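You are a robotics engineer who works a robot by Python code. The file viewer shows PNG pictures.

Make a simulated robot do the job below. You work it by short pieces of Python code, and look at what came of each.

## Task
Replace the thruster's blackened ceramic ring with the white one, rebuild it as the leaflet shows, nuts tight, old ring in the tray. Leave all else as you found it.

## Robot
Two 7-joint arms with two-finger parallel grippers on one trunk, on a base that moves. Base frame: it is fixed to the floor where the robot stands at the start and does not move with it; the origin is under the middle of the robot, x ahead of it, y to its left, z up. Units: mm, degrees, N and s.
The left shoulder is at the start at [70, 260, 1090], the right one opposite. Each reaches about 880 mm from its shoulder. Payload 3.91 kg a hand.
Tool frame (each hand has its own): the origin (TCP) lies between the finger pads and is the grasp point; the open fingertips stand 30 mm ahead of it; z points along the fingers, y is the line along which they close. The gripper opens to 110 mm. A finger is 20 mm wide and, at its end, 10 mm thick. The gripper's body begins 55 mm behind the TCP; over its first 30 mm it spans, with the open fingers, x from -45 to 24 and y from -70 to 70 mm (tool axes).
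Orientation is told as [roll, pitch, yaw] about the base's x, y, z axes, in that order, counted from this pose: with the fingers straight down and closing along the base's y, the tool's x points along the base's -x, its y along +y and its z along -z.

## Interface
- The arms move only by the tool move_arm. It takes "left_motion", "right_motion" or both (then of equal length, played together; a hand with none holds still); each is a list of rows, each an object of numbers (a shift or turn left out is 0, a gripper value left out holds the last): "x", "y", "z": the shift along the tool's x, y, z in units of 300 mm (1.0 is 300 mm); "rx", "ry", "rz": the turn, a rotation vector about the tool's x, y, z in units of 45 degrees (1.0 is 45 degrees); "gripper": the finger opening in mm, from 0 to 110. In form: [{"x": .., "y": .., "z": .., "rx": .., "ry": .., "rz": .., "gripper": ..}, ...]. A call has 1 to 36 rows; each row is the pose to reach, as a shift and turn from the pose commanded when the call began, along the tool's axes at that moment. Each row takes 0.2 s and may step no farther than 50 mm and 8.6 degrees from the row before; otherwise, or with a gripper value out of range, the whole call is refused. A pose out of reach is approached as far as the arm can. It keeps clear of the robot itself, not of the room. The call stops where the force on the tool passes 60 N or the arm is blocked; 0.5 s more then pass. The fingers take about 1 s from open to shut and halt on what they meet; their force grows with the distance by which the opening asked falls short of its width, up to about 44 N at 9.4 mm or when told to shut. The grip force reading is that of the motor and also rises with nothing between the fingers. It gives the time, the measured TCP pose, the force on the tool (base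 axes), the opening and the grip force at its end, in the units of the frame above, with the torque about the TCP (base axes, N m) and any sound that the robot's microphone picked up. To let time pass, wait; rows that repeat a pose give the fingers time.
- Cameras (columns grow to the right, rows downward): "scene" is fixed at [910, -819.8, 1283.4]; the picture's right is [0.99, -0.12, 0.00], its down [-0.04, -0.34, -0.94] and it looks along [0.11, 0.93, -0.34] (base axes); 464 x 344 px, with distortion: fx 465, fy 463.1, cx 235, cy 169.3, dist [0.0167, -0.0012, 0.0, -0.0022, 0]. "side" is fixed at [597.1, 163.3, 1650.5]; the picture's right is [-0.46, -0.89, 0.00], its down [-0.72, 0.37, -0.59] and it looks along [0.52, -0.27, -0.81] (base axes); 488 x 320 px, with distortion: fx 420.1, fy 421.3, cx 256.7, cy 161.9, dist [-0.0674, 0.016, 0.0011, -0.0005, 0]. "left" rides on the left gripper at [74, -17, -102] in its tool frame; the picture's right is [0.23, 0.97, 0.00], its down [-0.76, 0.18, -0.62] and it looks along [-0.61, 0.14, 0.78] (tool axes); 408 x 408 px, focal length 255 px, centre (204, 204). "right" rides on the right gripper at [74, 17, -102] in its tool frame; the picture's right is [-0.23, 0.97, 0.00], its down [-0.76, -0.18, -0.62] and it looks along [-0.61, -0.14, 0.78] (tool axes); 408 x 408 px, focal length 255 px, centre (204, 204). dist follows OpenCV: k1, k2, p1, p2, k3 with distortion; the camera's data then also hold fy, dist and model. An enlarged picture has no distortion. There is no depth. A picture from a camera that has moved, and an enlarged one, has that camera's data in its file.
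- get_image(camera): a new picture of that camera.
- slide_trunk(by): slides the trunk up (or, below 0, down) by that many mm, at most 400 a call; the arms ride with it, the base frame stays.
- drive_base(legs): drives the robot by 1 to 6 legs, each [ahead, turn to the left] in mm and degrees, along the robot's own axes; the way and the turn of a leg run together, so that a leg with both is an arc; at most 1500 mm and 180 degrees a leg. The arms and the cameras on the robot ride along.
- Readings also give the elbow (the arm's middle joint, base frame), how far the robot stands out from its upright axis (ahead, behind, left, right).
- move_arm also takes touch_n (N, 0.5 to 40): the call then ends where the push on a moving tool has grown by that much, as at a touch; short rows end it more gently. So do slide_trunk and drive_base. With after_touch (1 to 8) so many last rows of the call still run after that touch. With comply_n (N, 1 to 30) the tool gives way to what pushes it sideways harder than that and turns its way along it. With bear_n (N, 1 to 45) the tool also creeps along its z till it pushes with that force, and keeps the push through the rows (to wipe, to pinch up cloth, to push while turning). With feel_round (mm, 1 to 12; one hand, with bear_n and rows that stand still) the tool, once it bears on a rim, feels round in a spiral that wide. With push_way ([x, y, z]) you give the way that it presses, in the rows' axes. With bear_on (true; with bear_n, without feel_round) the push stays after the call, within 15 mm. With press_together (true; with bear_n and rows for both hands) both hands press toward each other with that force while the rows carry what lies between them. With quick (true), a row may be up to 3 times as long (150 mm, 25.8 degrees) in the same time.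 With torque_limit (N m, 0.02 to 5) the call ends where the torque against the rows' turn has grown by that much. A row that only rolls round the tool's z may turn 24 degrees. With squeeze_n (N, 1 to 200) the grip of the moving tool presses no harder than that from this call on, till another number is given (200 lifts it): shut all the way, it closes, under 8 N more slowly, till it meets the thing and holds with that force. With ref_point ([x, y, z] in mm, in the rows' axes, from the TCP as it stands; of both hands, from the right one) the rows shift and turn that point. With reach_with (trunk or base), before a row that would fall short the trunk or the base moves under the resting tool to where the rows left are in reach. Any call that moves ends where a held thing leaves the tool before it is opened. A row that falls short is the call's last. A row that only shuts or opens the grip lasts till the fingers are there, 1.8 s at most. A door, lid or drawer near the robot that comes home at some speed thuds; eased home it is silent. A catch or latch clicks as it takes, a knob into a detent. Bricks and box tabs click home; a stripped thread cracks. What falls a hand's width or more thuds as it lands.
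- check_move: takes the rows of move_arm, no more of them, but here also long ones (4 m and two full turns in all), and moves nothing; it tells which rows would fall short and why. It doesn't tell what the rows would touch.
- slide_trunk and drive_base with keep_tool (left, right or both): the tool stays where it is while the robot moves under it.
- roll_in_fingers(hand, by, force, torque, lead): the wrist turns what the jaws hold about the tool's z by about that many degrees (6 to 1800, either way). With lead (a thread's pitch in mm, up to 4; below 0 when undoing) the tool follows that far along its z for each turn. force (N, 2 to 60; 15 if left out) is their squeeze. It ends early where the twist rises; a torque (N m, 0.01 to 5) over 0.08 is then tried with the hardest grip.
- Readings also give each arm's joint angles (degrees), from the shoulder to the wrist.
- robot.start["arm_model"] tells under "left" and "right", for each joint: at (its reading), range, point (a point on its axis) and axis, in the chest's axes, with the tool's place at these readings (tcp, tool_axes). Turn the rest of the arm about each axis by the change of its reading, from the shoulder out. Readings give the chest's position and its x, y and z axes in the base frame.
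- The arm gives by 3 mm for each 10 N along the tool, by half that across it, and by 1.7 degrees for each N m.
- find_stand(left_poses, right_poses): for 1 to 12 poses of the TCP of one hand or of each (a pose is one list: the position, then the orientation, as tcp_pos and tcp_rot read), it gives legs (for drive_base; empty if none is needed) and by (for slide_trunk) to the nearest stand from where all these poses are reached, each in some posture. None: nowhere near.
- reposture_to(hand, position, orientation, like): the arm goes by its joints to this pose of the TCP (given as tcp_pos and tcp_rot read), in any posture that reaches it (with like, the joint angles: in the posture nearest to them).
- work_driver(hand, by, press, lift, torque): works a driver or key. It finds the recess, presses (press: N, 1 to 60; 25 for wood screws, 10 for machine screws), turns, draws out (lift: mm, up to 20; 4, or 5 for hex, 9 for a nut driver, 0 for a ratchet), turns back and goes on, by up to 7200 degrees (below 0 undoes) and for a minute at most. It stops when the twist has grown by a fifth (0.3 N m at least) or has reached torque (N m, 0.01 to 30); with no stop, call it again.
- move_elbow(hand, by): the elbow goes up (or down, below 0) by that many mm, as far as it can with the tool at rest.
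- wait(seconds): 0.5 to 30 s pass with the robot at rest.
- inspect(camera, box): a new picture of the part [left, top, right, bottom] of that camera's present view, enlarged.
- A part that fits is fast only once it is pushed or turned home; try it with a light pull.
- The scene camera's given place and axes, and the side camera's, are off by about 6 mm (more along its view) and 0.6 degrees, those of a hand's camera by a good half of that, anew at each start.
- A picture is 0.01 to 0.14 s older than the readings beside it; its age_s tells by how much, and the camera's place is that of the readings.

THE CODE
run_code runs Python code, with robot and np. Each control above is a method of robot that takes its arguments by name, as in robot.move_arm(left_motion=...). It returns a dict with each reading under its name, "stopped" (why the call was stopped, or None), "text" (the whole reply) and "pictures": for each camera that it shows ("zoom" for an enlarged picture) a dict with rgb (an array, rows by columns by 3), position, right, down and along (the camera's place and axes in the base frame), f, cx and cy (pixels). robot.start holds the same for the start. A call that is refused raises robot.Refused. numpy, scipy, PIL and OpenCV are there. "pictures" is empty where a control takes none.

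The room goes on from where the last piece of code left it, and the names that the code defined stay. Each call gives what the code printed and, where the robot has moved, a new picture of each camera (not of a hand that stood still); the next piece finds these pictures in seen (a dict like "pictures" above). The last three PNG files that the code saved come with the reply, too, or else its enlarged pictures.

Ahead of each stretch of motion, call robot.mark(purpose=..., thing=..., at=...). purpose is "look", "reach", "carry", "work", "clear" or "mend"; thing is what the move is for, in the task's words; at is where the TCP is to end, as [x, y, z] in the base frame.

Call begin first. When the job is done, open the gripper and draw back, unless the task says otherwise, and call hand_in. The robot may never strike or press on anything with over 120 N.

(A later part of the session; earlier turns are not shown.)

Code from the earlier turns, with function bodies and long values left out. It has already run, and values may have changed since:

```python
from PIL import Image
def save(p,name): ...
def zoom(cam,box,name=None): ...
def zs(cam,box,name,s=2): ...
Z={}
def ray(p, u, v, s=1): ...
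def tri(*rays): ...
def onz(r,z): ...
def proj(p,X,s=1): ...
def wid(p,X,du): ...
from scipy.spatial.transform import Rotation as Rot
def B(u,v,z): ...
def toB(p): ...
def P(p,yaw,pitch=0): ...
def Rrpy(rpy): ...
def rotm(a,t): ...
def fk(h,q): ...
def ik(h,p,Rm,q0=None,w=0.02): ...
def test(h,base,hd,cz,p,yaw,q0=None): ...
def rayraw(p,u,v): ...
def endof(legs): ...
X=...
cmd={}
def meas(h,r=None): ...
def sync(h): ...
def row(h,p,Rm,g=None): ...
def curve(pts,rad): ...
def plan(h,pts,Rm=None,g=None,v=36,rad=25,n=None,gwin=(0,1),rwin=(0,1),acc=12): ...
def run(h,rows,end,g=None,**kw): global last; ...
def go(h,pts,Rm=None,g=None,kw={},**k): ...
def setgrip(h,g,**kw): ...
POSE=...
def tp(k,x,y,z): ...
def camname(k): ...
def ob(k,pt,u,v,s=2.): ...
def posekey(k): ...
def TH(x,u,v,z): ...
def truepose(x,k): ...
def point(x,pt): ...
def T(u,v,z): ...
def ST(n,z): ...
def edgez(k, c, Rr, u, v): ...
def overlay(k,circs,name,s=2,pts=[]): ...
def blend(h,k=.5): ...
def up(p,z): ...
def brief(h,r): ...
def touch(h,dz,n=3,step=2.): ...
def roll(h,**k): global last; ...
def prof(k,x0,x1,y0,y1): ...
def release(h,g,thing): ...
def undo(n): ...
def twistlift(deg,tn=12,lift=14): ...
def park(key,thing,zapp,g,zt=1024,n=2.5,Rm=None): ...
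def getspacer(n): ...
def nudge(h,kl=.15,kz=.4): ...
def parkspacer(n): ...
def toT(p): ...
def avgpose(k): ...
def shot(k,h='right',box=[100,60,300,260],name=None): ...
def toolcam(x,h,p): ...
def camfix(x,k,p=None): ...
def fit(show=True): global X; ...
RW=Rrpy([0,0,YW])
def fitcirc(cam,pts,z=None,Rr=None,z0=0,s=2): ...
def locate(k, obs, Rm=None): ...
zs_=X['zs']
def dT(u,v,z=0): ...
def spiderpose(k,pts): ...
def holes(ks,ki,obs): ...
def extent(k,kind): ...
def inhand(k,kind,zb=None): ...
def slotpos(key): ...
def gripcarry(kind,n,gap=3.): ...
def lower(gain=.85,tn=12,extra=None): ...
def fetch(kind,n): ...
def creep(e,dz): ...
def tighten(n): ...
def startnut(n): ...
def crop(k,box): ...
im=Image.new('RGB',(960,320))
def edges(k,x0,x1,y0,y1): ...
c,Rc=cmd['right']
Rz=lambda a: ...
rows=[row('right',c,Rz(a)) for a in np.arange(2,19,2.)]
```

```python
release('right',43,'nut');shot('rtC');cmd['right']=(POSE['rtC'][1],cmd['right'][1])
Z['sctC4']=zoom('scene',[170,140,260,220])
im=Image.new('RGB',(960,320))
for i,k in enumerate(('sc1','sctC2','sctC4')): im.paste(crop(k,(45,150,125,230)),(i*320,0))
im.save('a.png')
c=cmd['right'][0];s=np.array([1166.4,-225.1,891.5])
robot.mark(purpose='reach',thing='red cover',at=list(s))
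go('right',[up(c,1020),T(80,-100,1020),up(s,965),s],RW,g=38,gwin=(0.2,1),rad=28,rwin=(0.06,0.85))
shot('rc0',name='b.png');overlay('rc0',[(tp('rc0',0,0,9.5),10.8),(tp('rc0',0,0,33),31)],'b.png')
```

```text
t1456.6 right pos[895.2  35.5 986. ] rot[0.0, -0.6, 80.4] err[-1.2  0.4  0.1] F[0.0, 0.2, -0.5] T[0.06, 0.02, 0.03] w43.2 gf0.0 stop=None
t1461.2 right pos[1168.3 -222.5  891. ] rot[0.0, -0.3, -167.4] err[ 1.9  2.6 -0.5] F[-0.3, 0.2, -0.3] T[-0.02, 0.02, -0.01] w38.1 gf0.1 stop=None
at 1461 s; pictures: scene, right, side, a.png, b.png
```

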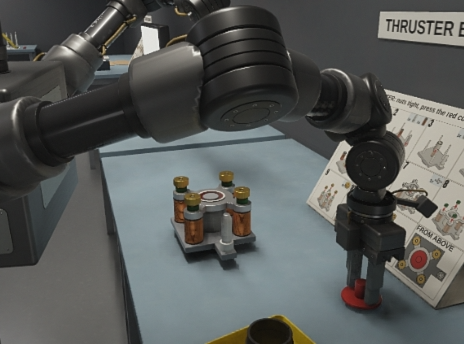

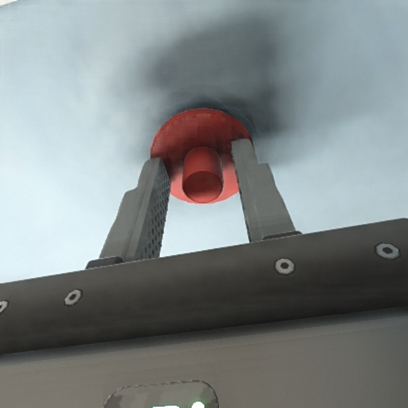

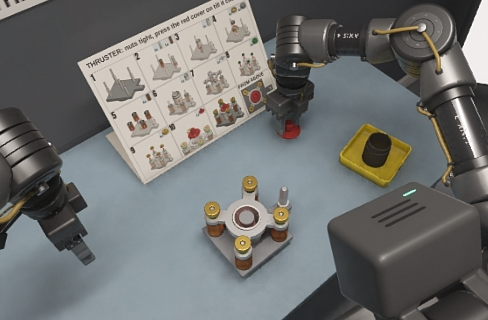

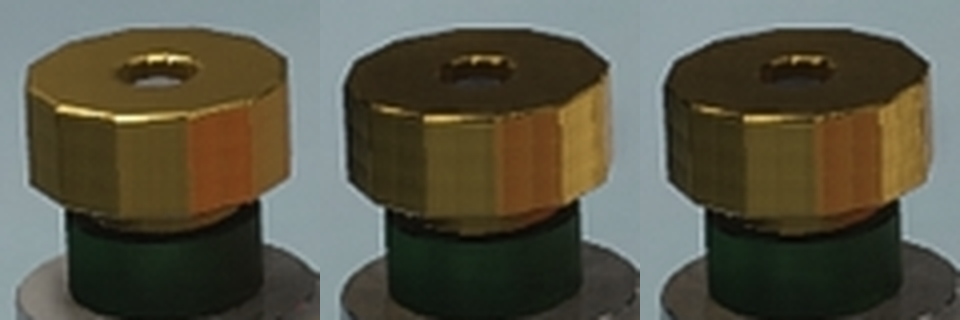

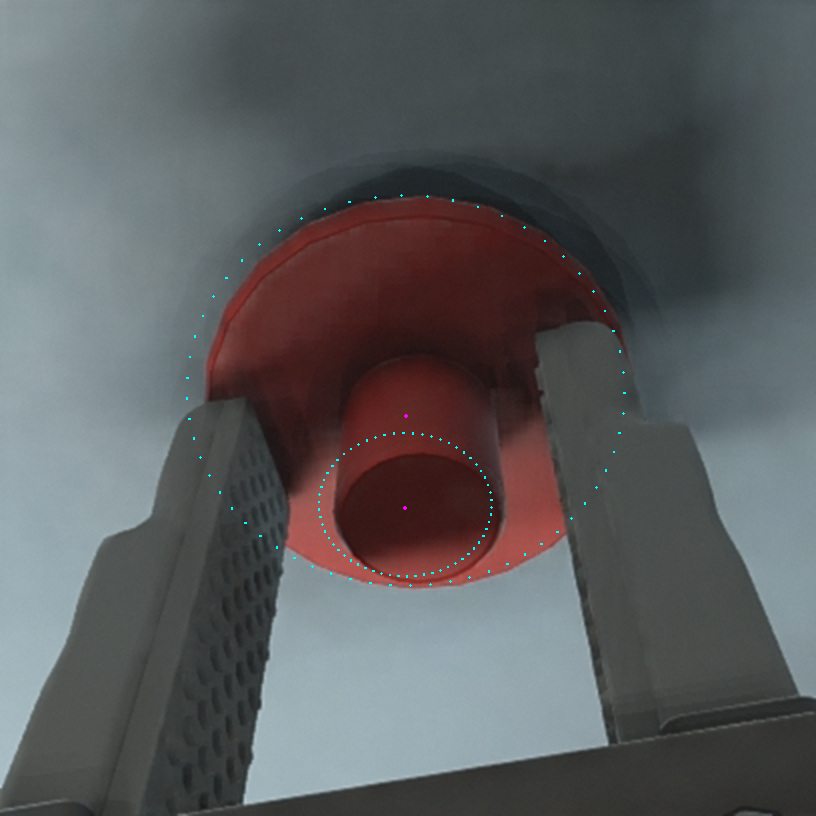

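```python
c,Rc=cmd['right'];tgt=c+Rc@np.array([-1.2,1.2,0])
rw=row('right',tgt,Rc)
r=run('right',[dict(rw,gripper=32.),dict(rw,gripper=0.)],(tgt,Rc),0)
shot('rc1');cmd['right']=(0.5*(cmd['right'][0]+POSE['rc1'][1]),Rc)
assert 19<r['right_width']<23
c=cmd['right'][0];tg=T(0.3,0,991)
robot.mark(purpose='carry',thing='red cover',at=list(T(0,0,983)))
go('right',[up(c,965),T(85,-135,1032),up(tg,1032),tg],RW,rad=24,acc=7)
shot('rc2',box=[20,0,360,300],name='b.png');Z['sc30']=zs('scene',[170,140,260,220],'c.png');Z['si30']=zs('side',[195,165,305,280],'a.png');print(toT(POSE['rc2'][1]))
```

```text
t1461.9 right pos[1168.1 -224.2  892. ] rot[-0.1, -0.3, -167.4] err[2.6 2.3 0.5] F[0.5, 0.1, -0.4] T[-0.02, -0.02, -0.04] w20.1 gf44.0 stop=None
t1465.7 right pos[949.4  -0.4 992.3] rot[0.0, -0.3, -167.4] err[-1.  -0.7  1.3] F[-0.4, -0.7, 0.5] T[-0.02, -0.02, 0.02] w20.1 gf44.4 stop=None
[ -0.4  -0.9 990.5]
at 1466 s; pictures: scene, right, side, b.png, c.png, a.png
```

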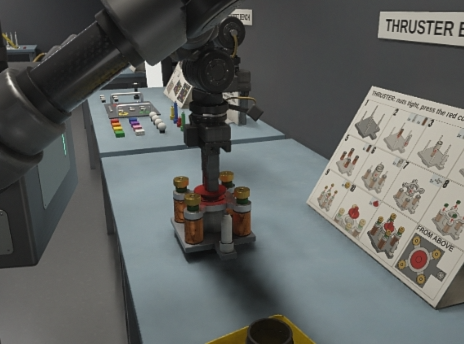

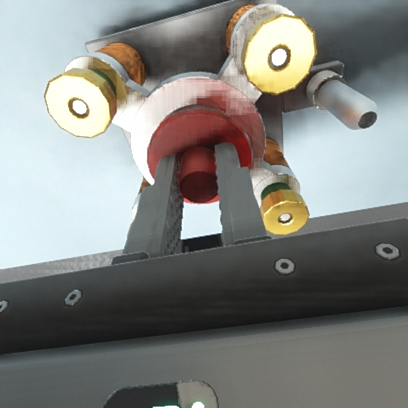

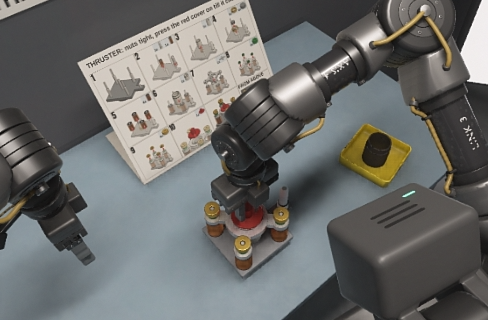

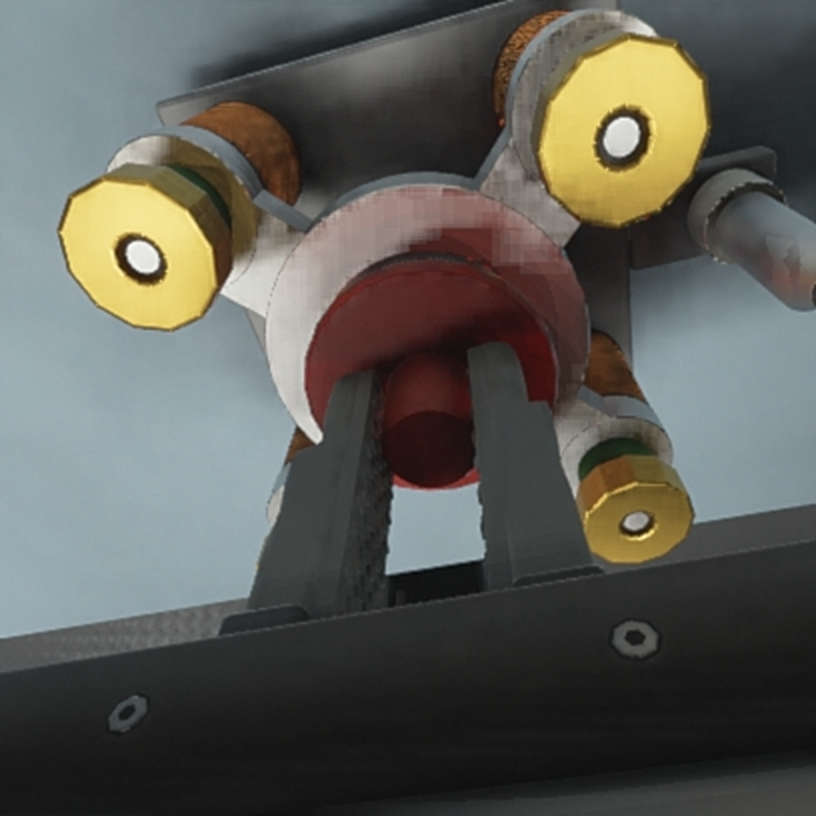

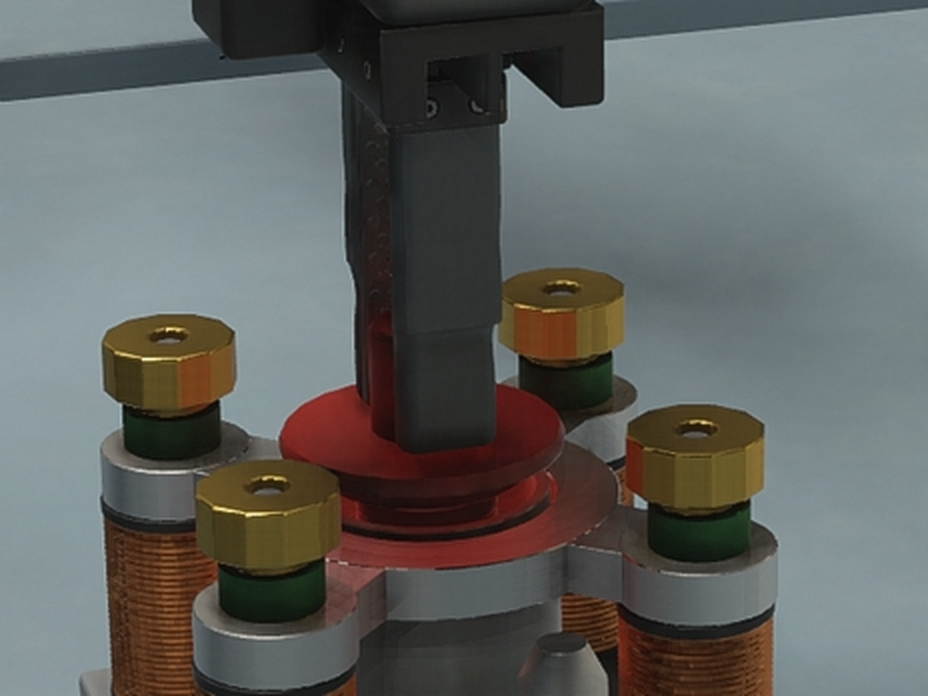

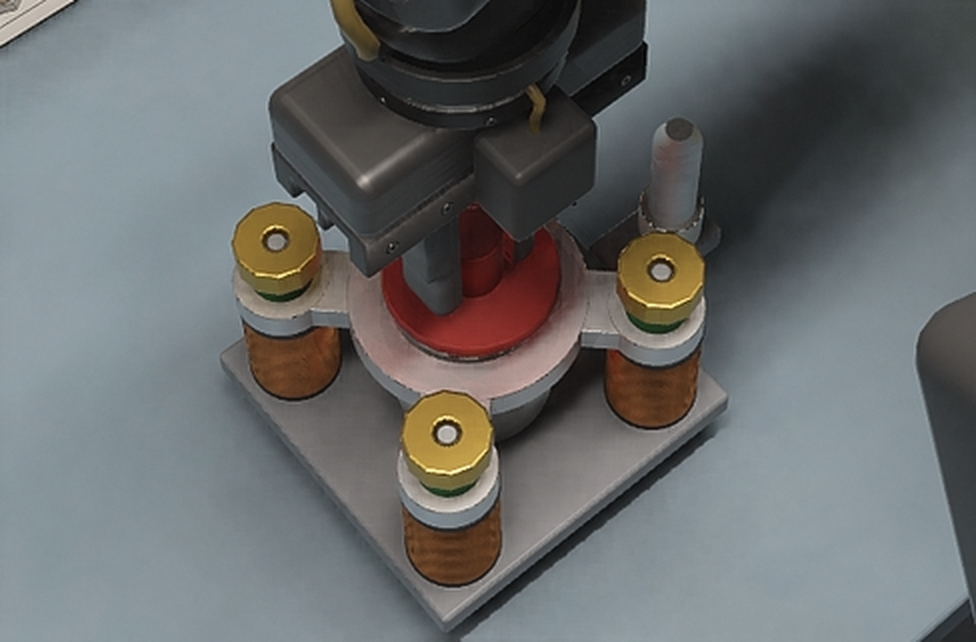

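```python
robot.mark(purpose='work',thing='red cover',at=list(T(0,0,982)))
c,Rc=cmd['right'];c2=c+np.array([0.3,0.3,0])
rows=[row('right',c2-[0,0,z],Rc) for z in (1.5,3,4.5,6,7.5,9,10.5,12,13.5,15,16.5,18,19.5)]
r=run('right',rows,(c2-[0,0,19.5],Rc),touch_n=28)
shot('rc3',box=[20,0,360,300],name='b.png');Z['sc31']=zs('scene',[170,140,260,220],'c.png');print(toT(POSE['rc3'][1]))
```

```text
t1468.5 right pos[952.1   0.3 986.8] rot[-0.5, -0.3, -167.5] err[0. 0. 0.] F[0.4, -0.5, 1.1] T[0.02, -0.01, -0.01] w20.1 gf44.1 stop=stopped in row 12 (right hand): the force on the tool changed by as much as was asked; the commanded pose now lies on the row's line, as far along as the tool got
    ["stopped in row 12 (right hand): the force on the tool changed by as much as was asked; the commanded pose now lies on the row's line, as far along as the tool got"]
[  0.9  -0.6 986.6]
at 1469 s; pictures: scene, right, side, b.png, c.png
```

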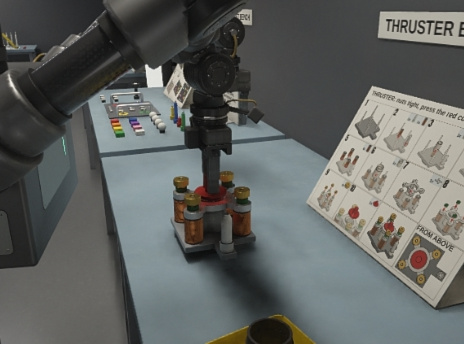

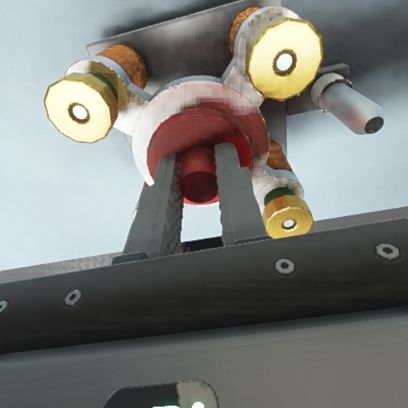

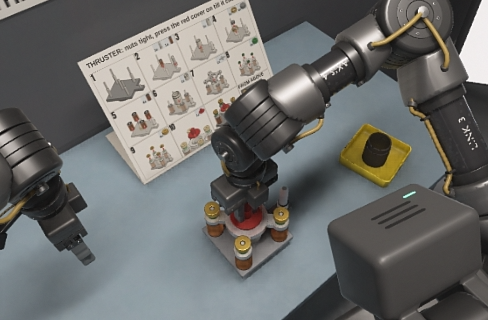

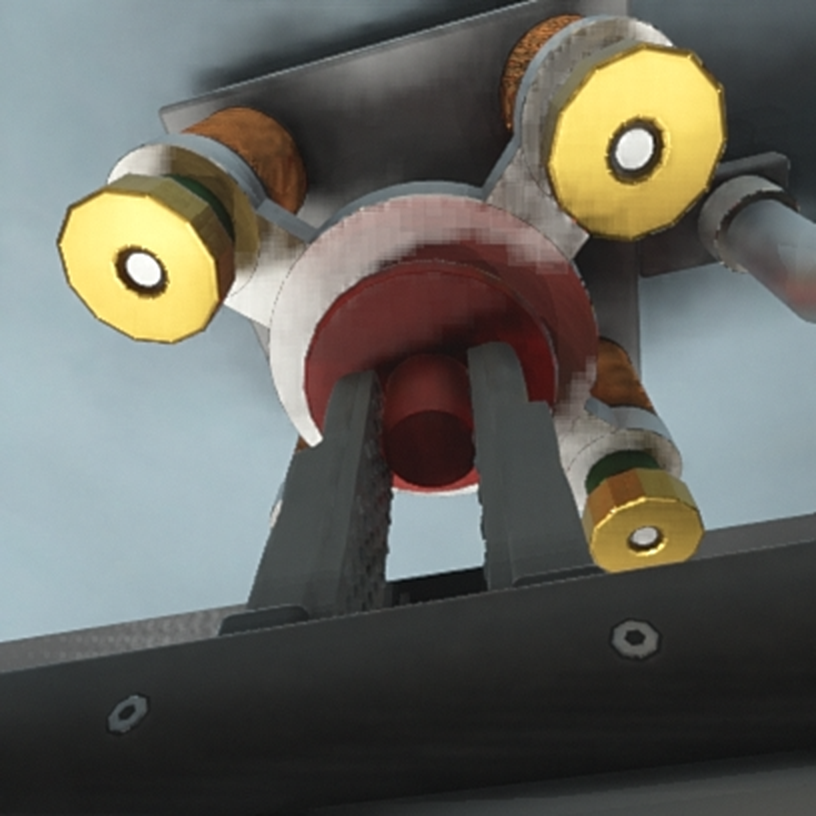

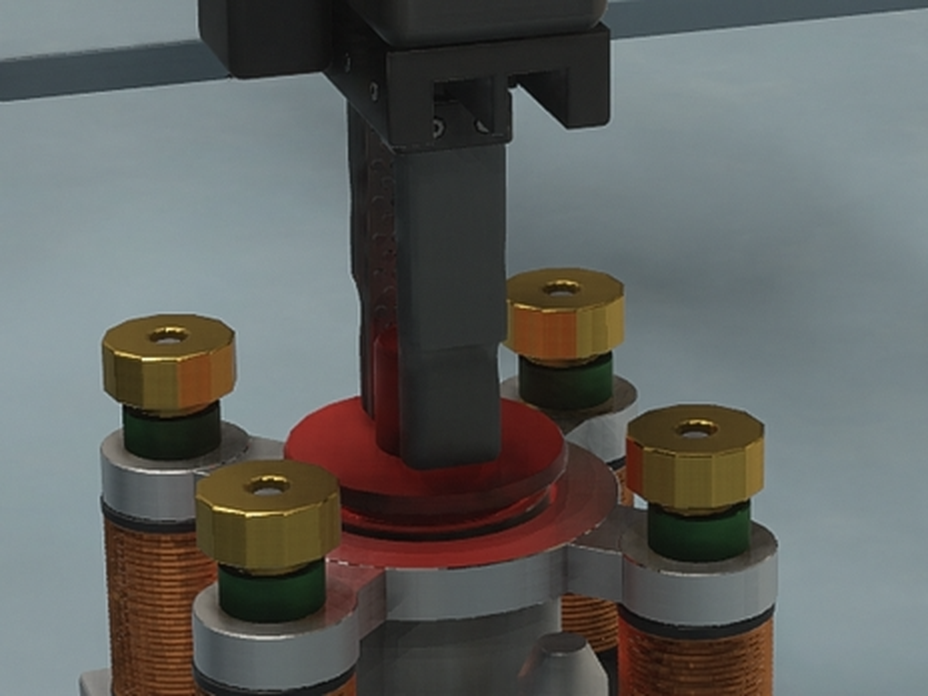

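```python
Z['sc32']=zs('scene',[180,175,240,220],'c.png');Z['si32']=zs('side',[220,190,280,240],'a.png')
tcp,res=locate('rc3',[(ST('B',zs_),144,267),(ST('A',zs_),634,149),(ST('D',zs_),645,535)]);print(toT(tcp),res)
t=toolcam(X,'right',Z['rc3'])
cv,rr,res=fitcirc(t,[(304,375),(557,378),(430,270),(430,491),(340,297),(515,297)],z=32.5);print(cv,rr,res,'cover',toT(tcp+POSE['rc3'][2]@cv))
t=toolcam(X,'right',Z['r2']);tcp2,res=locate('r2',[(ST('B',zs_),39,310),(ST('A',zs_),657,152),(ST('D',zs_),672,633)])
cv,rr,res=fitcirc(t,[(253,432),(559,435),(406,304),(406,568)],z=32.5);print(cv,rr,res,'cover at first',toT(tcp2+POSE['r2'][2]@cv))
for k in ('rlsC','rinD','rtA'):
    Image.fromarray(Z[k]['rgb'].astype(np.uint8))
overlay('rinD',[(T(0,0,943.5),27.2),(T(0,0,943.5),24.2)],'b.png')
```

```text
[  1.3   0.2 986.6] [-0.1  1.4  0.3 -0.8 -0.4 -0.7]
[-0.9 -0.5 32.5] 30.44 [-0.1  0.2 -0.6 -0.1  0.5  0. ] cover [  0.2   0.9 954.1]
[-1.7 -0.5 32.5] 30.13 [ 0.4  0.4 -0.4 -0.3] cover at first [ -1.    0.4 948.6]
at 1469 s; pictures: c.png, a.png, b.png
```

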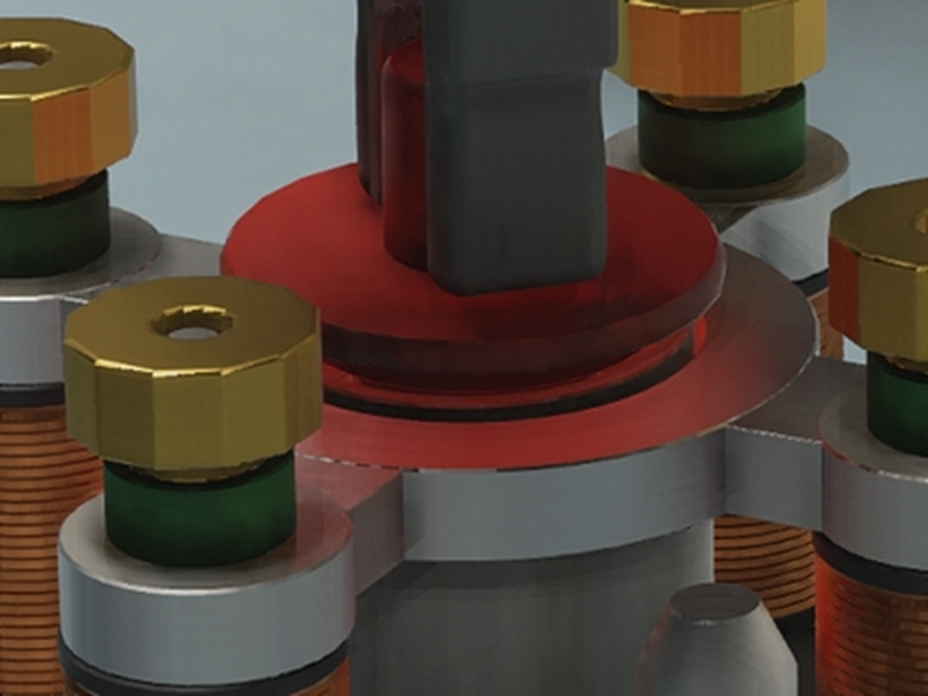

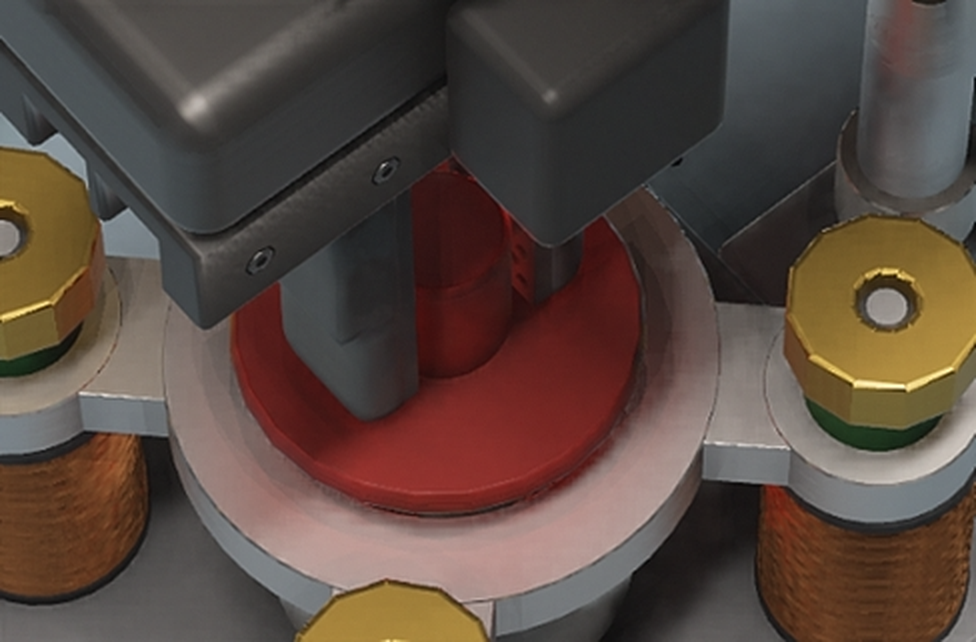

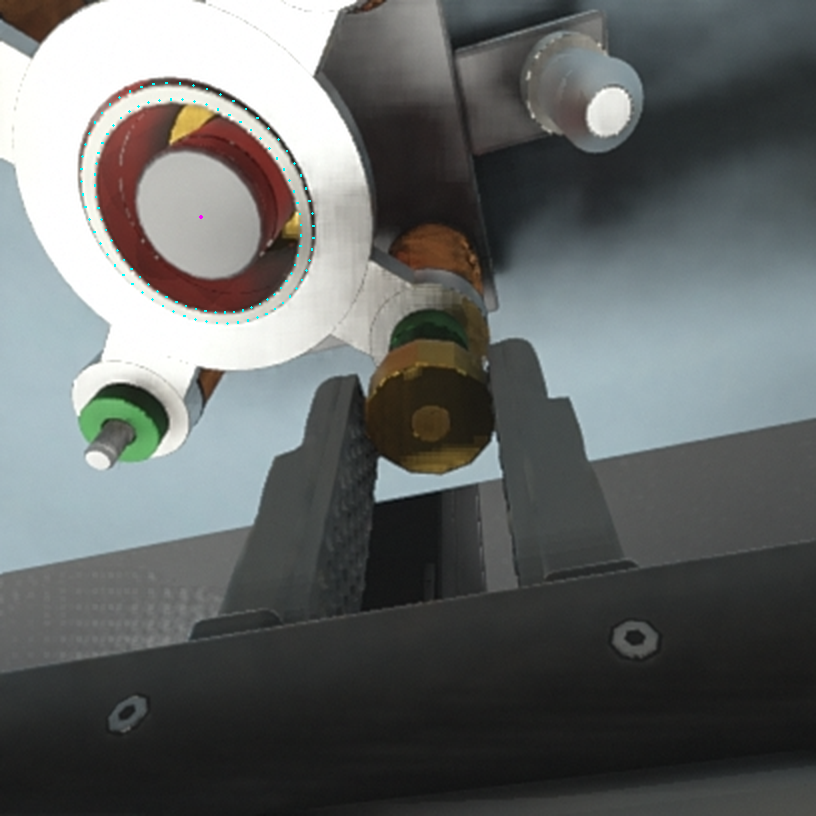

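```python
robot.mark(purpose='work',thing='red cover',at=list(T(0,0,982)))
cmd['right']=(POSE['rc3'][1],cmd['right'][1])
c,Rc=cmd['right'];c2=c+dT(-1.0,-0.7,0.5)
run('right',[row('right',c2,Rc)],(c2,Rc))
r=run('right',[{} for i in range(5)],cmd['right'],bear_n=28,feel_round=3)
shot('rc4',box=[20,0,360,300],name='b.png');Z['sc33']=zs('scene',[170,140,260,220],'c.png');print(toT(POSE['rc4'][1]))
```

```text
t1469.1 right pos[950.1   0.8 986.6] rot[0.0, 0.2, -167.4] err[-0.2  1.8 -0.5] F[1.1, -0.3, -0.3] T[-0.03, -0.02, 0.04] w20.1 gf44.3 stop=None
t1471.3 right pos[950.8  -0.1 981.1] rot[0.2, 0.2, -167.4] err[0. 0. 0.] F[-1.3, -0.2, -0.2] T[-0.01, 0.01, -0.01] w20.1 gf43.7 stop=stopped in row 5 (right hand): it sank and bears again, or is held from two sides; the commanded pose is now the measured one
    ['the right tool went since the first touch: [0.4, 0.4, -0.8]', 'heard: snap', 'stopped in row 5 (right hand): it sank and bears again, or is held from two sides; the commanded pose is now the measured one']
[  0.5  -1.  981. ]
at 1471 s; pictures: scene, right, side, b.png, c.png
```

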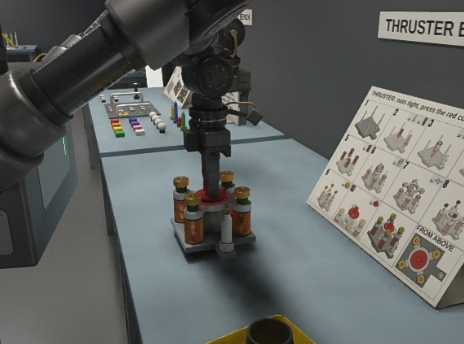

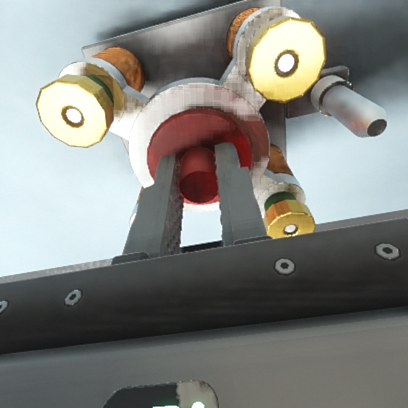

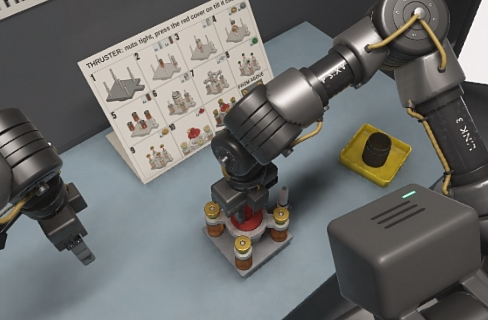

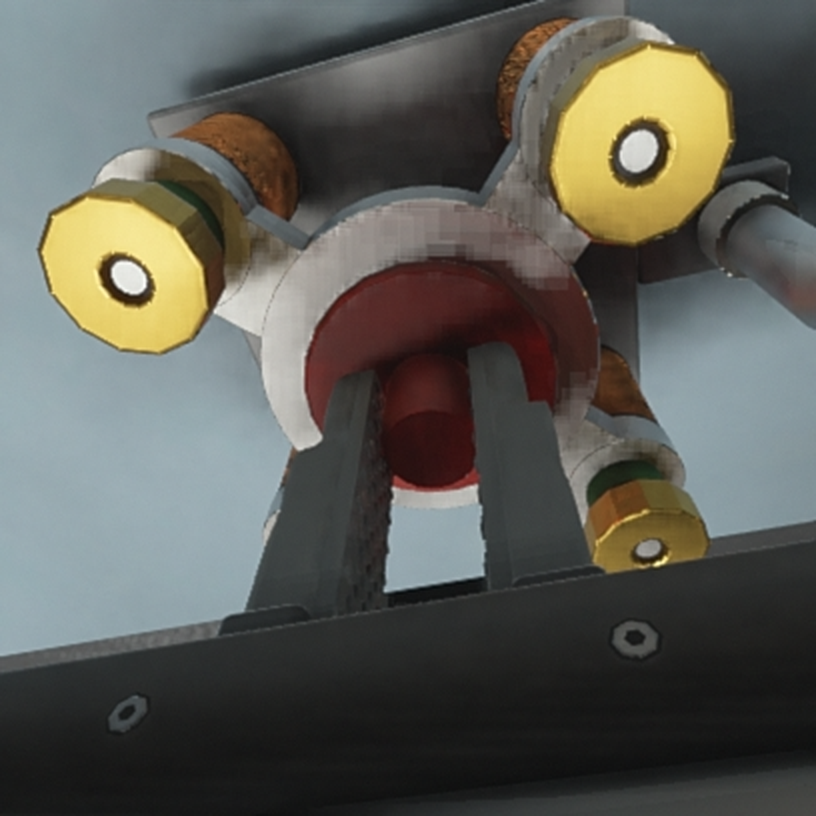

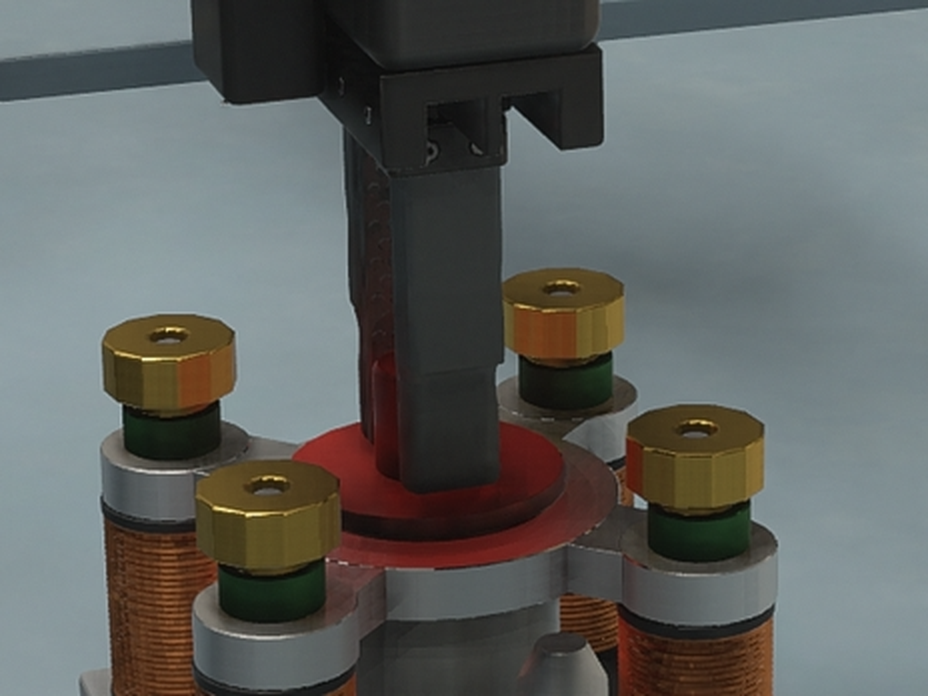

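```python
c,Rc=cmd['right']
rows=[row('right',c+[0,0,z],Rc) for z in (0.7,1.3,1.3,1.3)]
r=run('right',rows,(c+[0,0,1.3],Rc));print(r.get('right_mean force'))
Z['sc34']=zs('scene',[170,140,260,220],'c.png')
```

```text
t1472.2 right pos[950.8  -0.1 981.1] rot[0.2, 0.2, -167.5] err[ 0.   0.  -1.3] F[-3.7, 0.7, -2.2] T[0.01, 0.01, -0.01] w20.1 gf44.0 stop=None
[-3.16, -0.15, -2.45]
at 1472 s; pictures: scene, side, c.png
```

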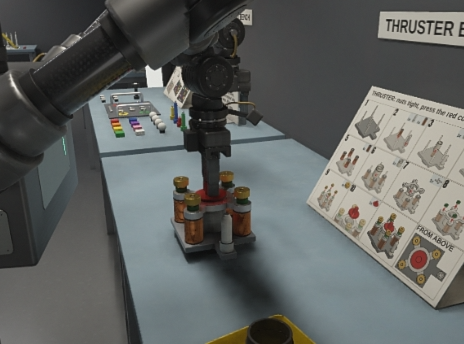

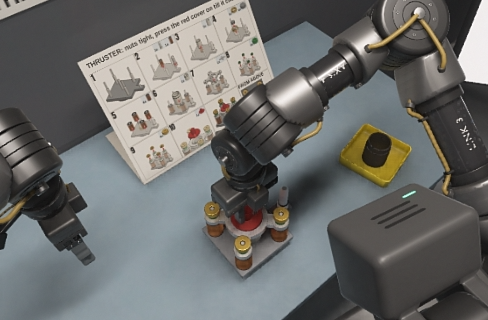

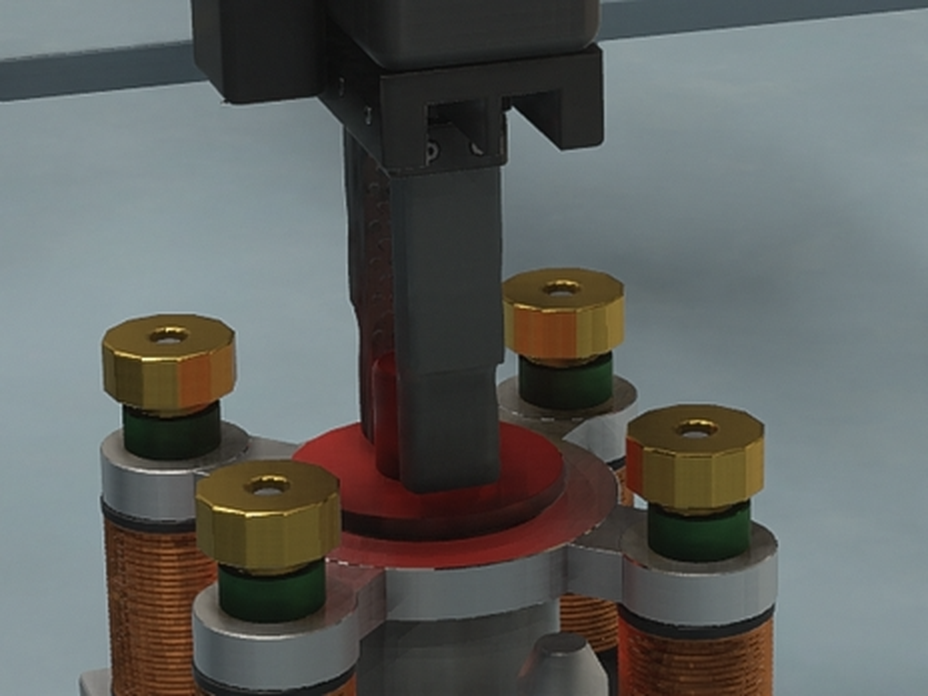

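```python
release('right',44,'red cover')
c=cmd['right'][0];home=np.array([960,-210,1110.])
robot.mark(purpose='clear',thing='thruster',at=list(home))
go('right',[up(c,1070),home],RW,g=110,gwin=(0.25,1),rad=40,acc=9)
Z['scF']=zs('scene',[160,165,270,272],'a.png');Z['siF']=zs('side',[185,170,315,280],'b.png');zs('side',[325,110,425,200],'c.png')
```

```text
t1473.0 right pos[951.9  -0.8 982.7] rot[0.2, 0.2, -167.5] err[ 1.1 -0.7  0.3] F[0.5, 0.3, 0.1] T[0.02, 0.01, 0.0] w44.4 gf0.0 stop=None
t1476.1 right pos[ 961.3 -209.9 1110. ] rot[0.1, 0.1, -167.9] err[1.3 0.1 0. ] F[0.3, -0.2, 0.8] T[-0.02, -0.01, 0.0] w109.8 gf0.0 stop=None
at 1476 s; pictures: scene, right, side, a.png, b.png, c.png
```

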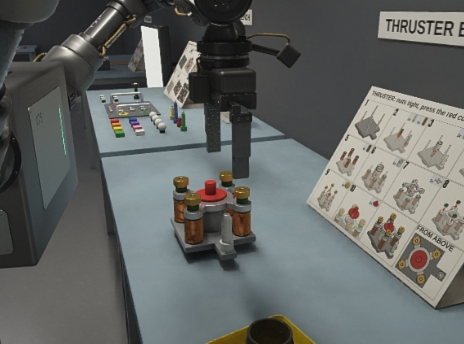

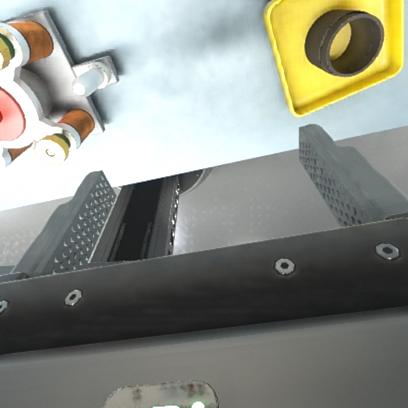

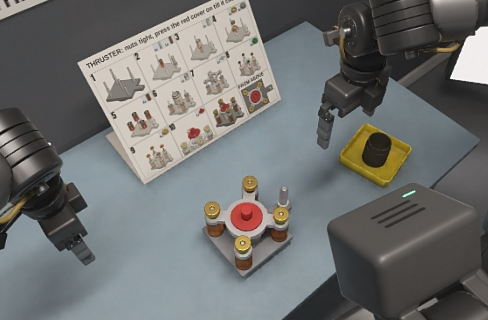

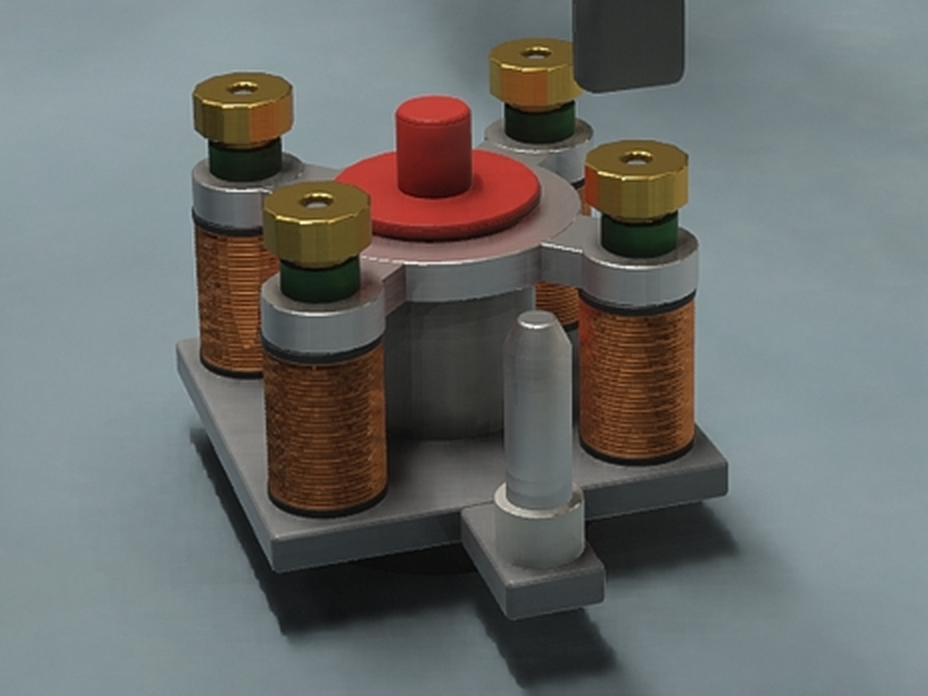

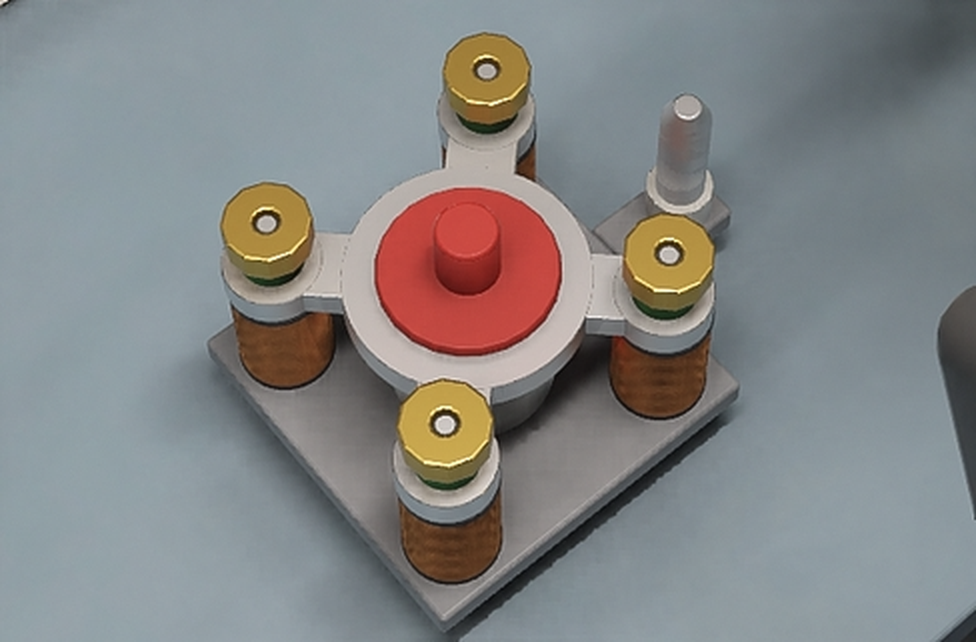

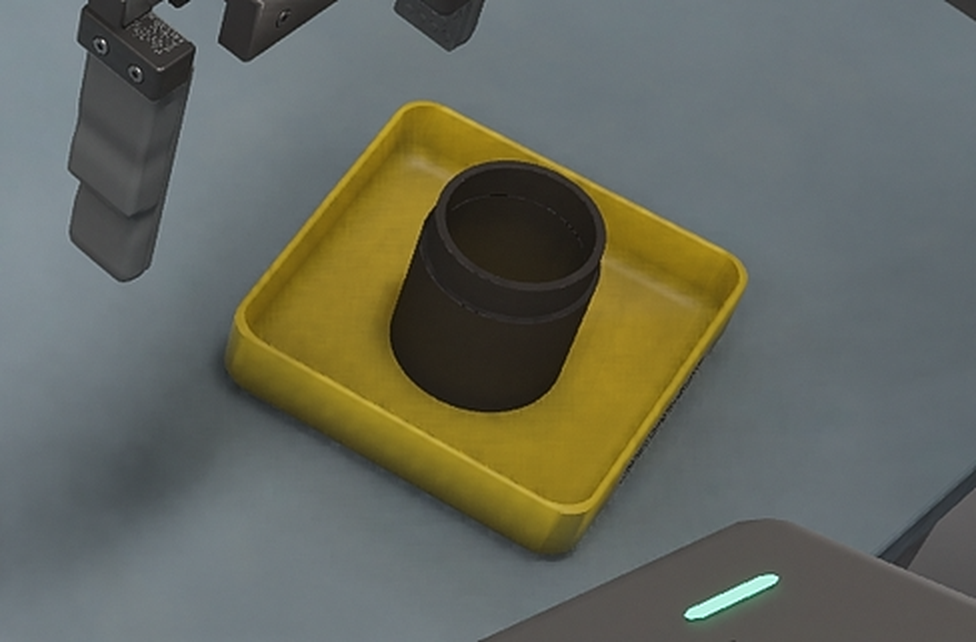

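Request:
hand_in()

```text
Handed in.
```

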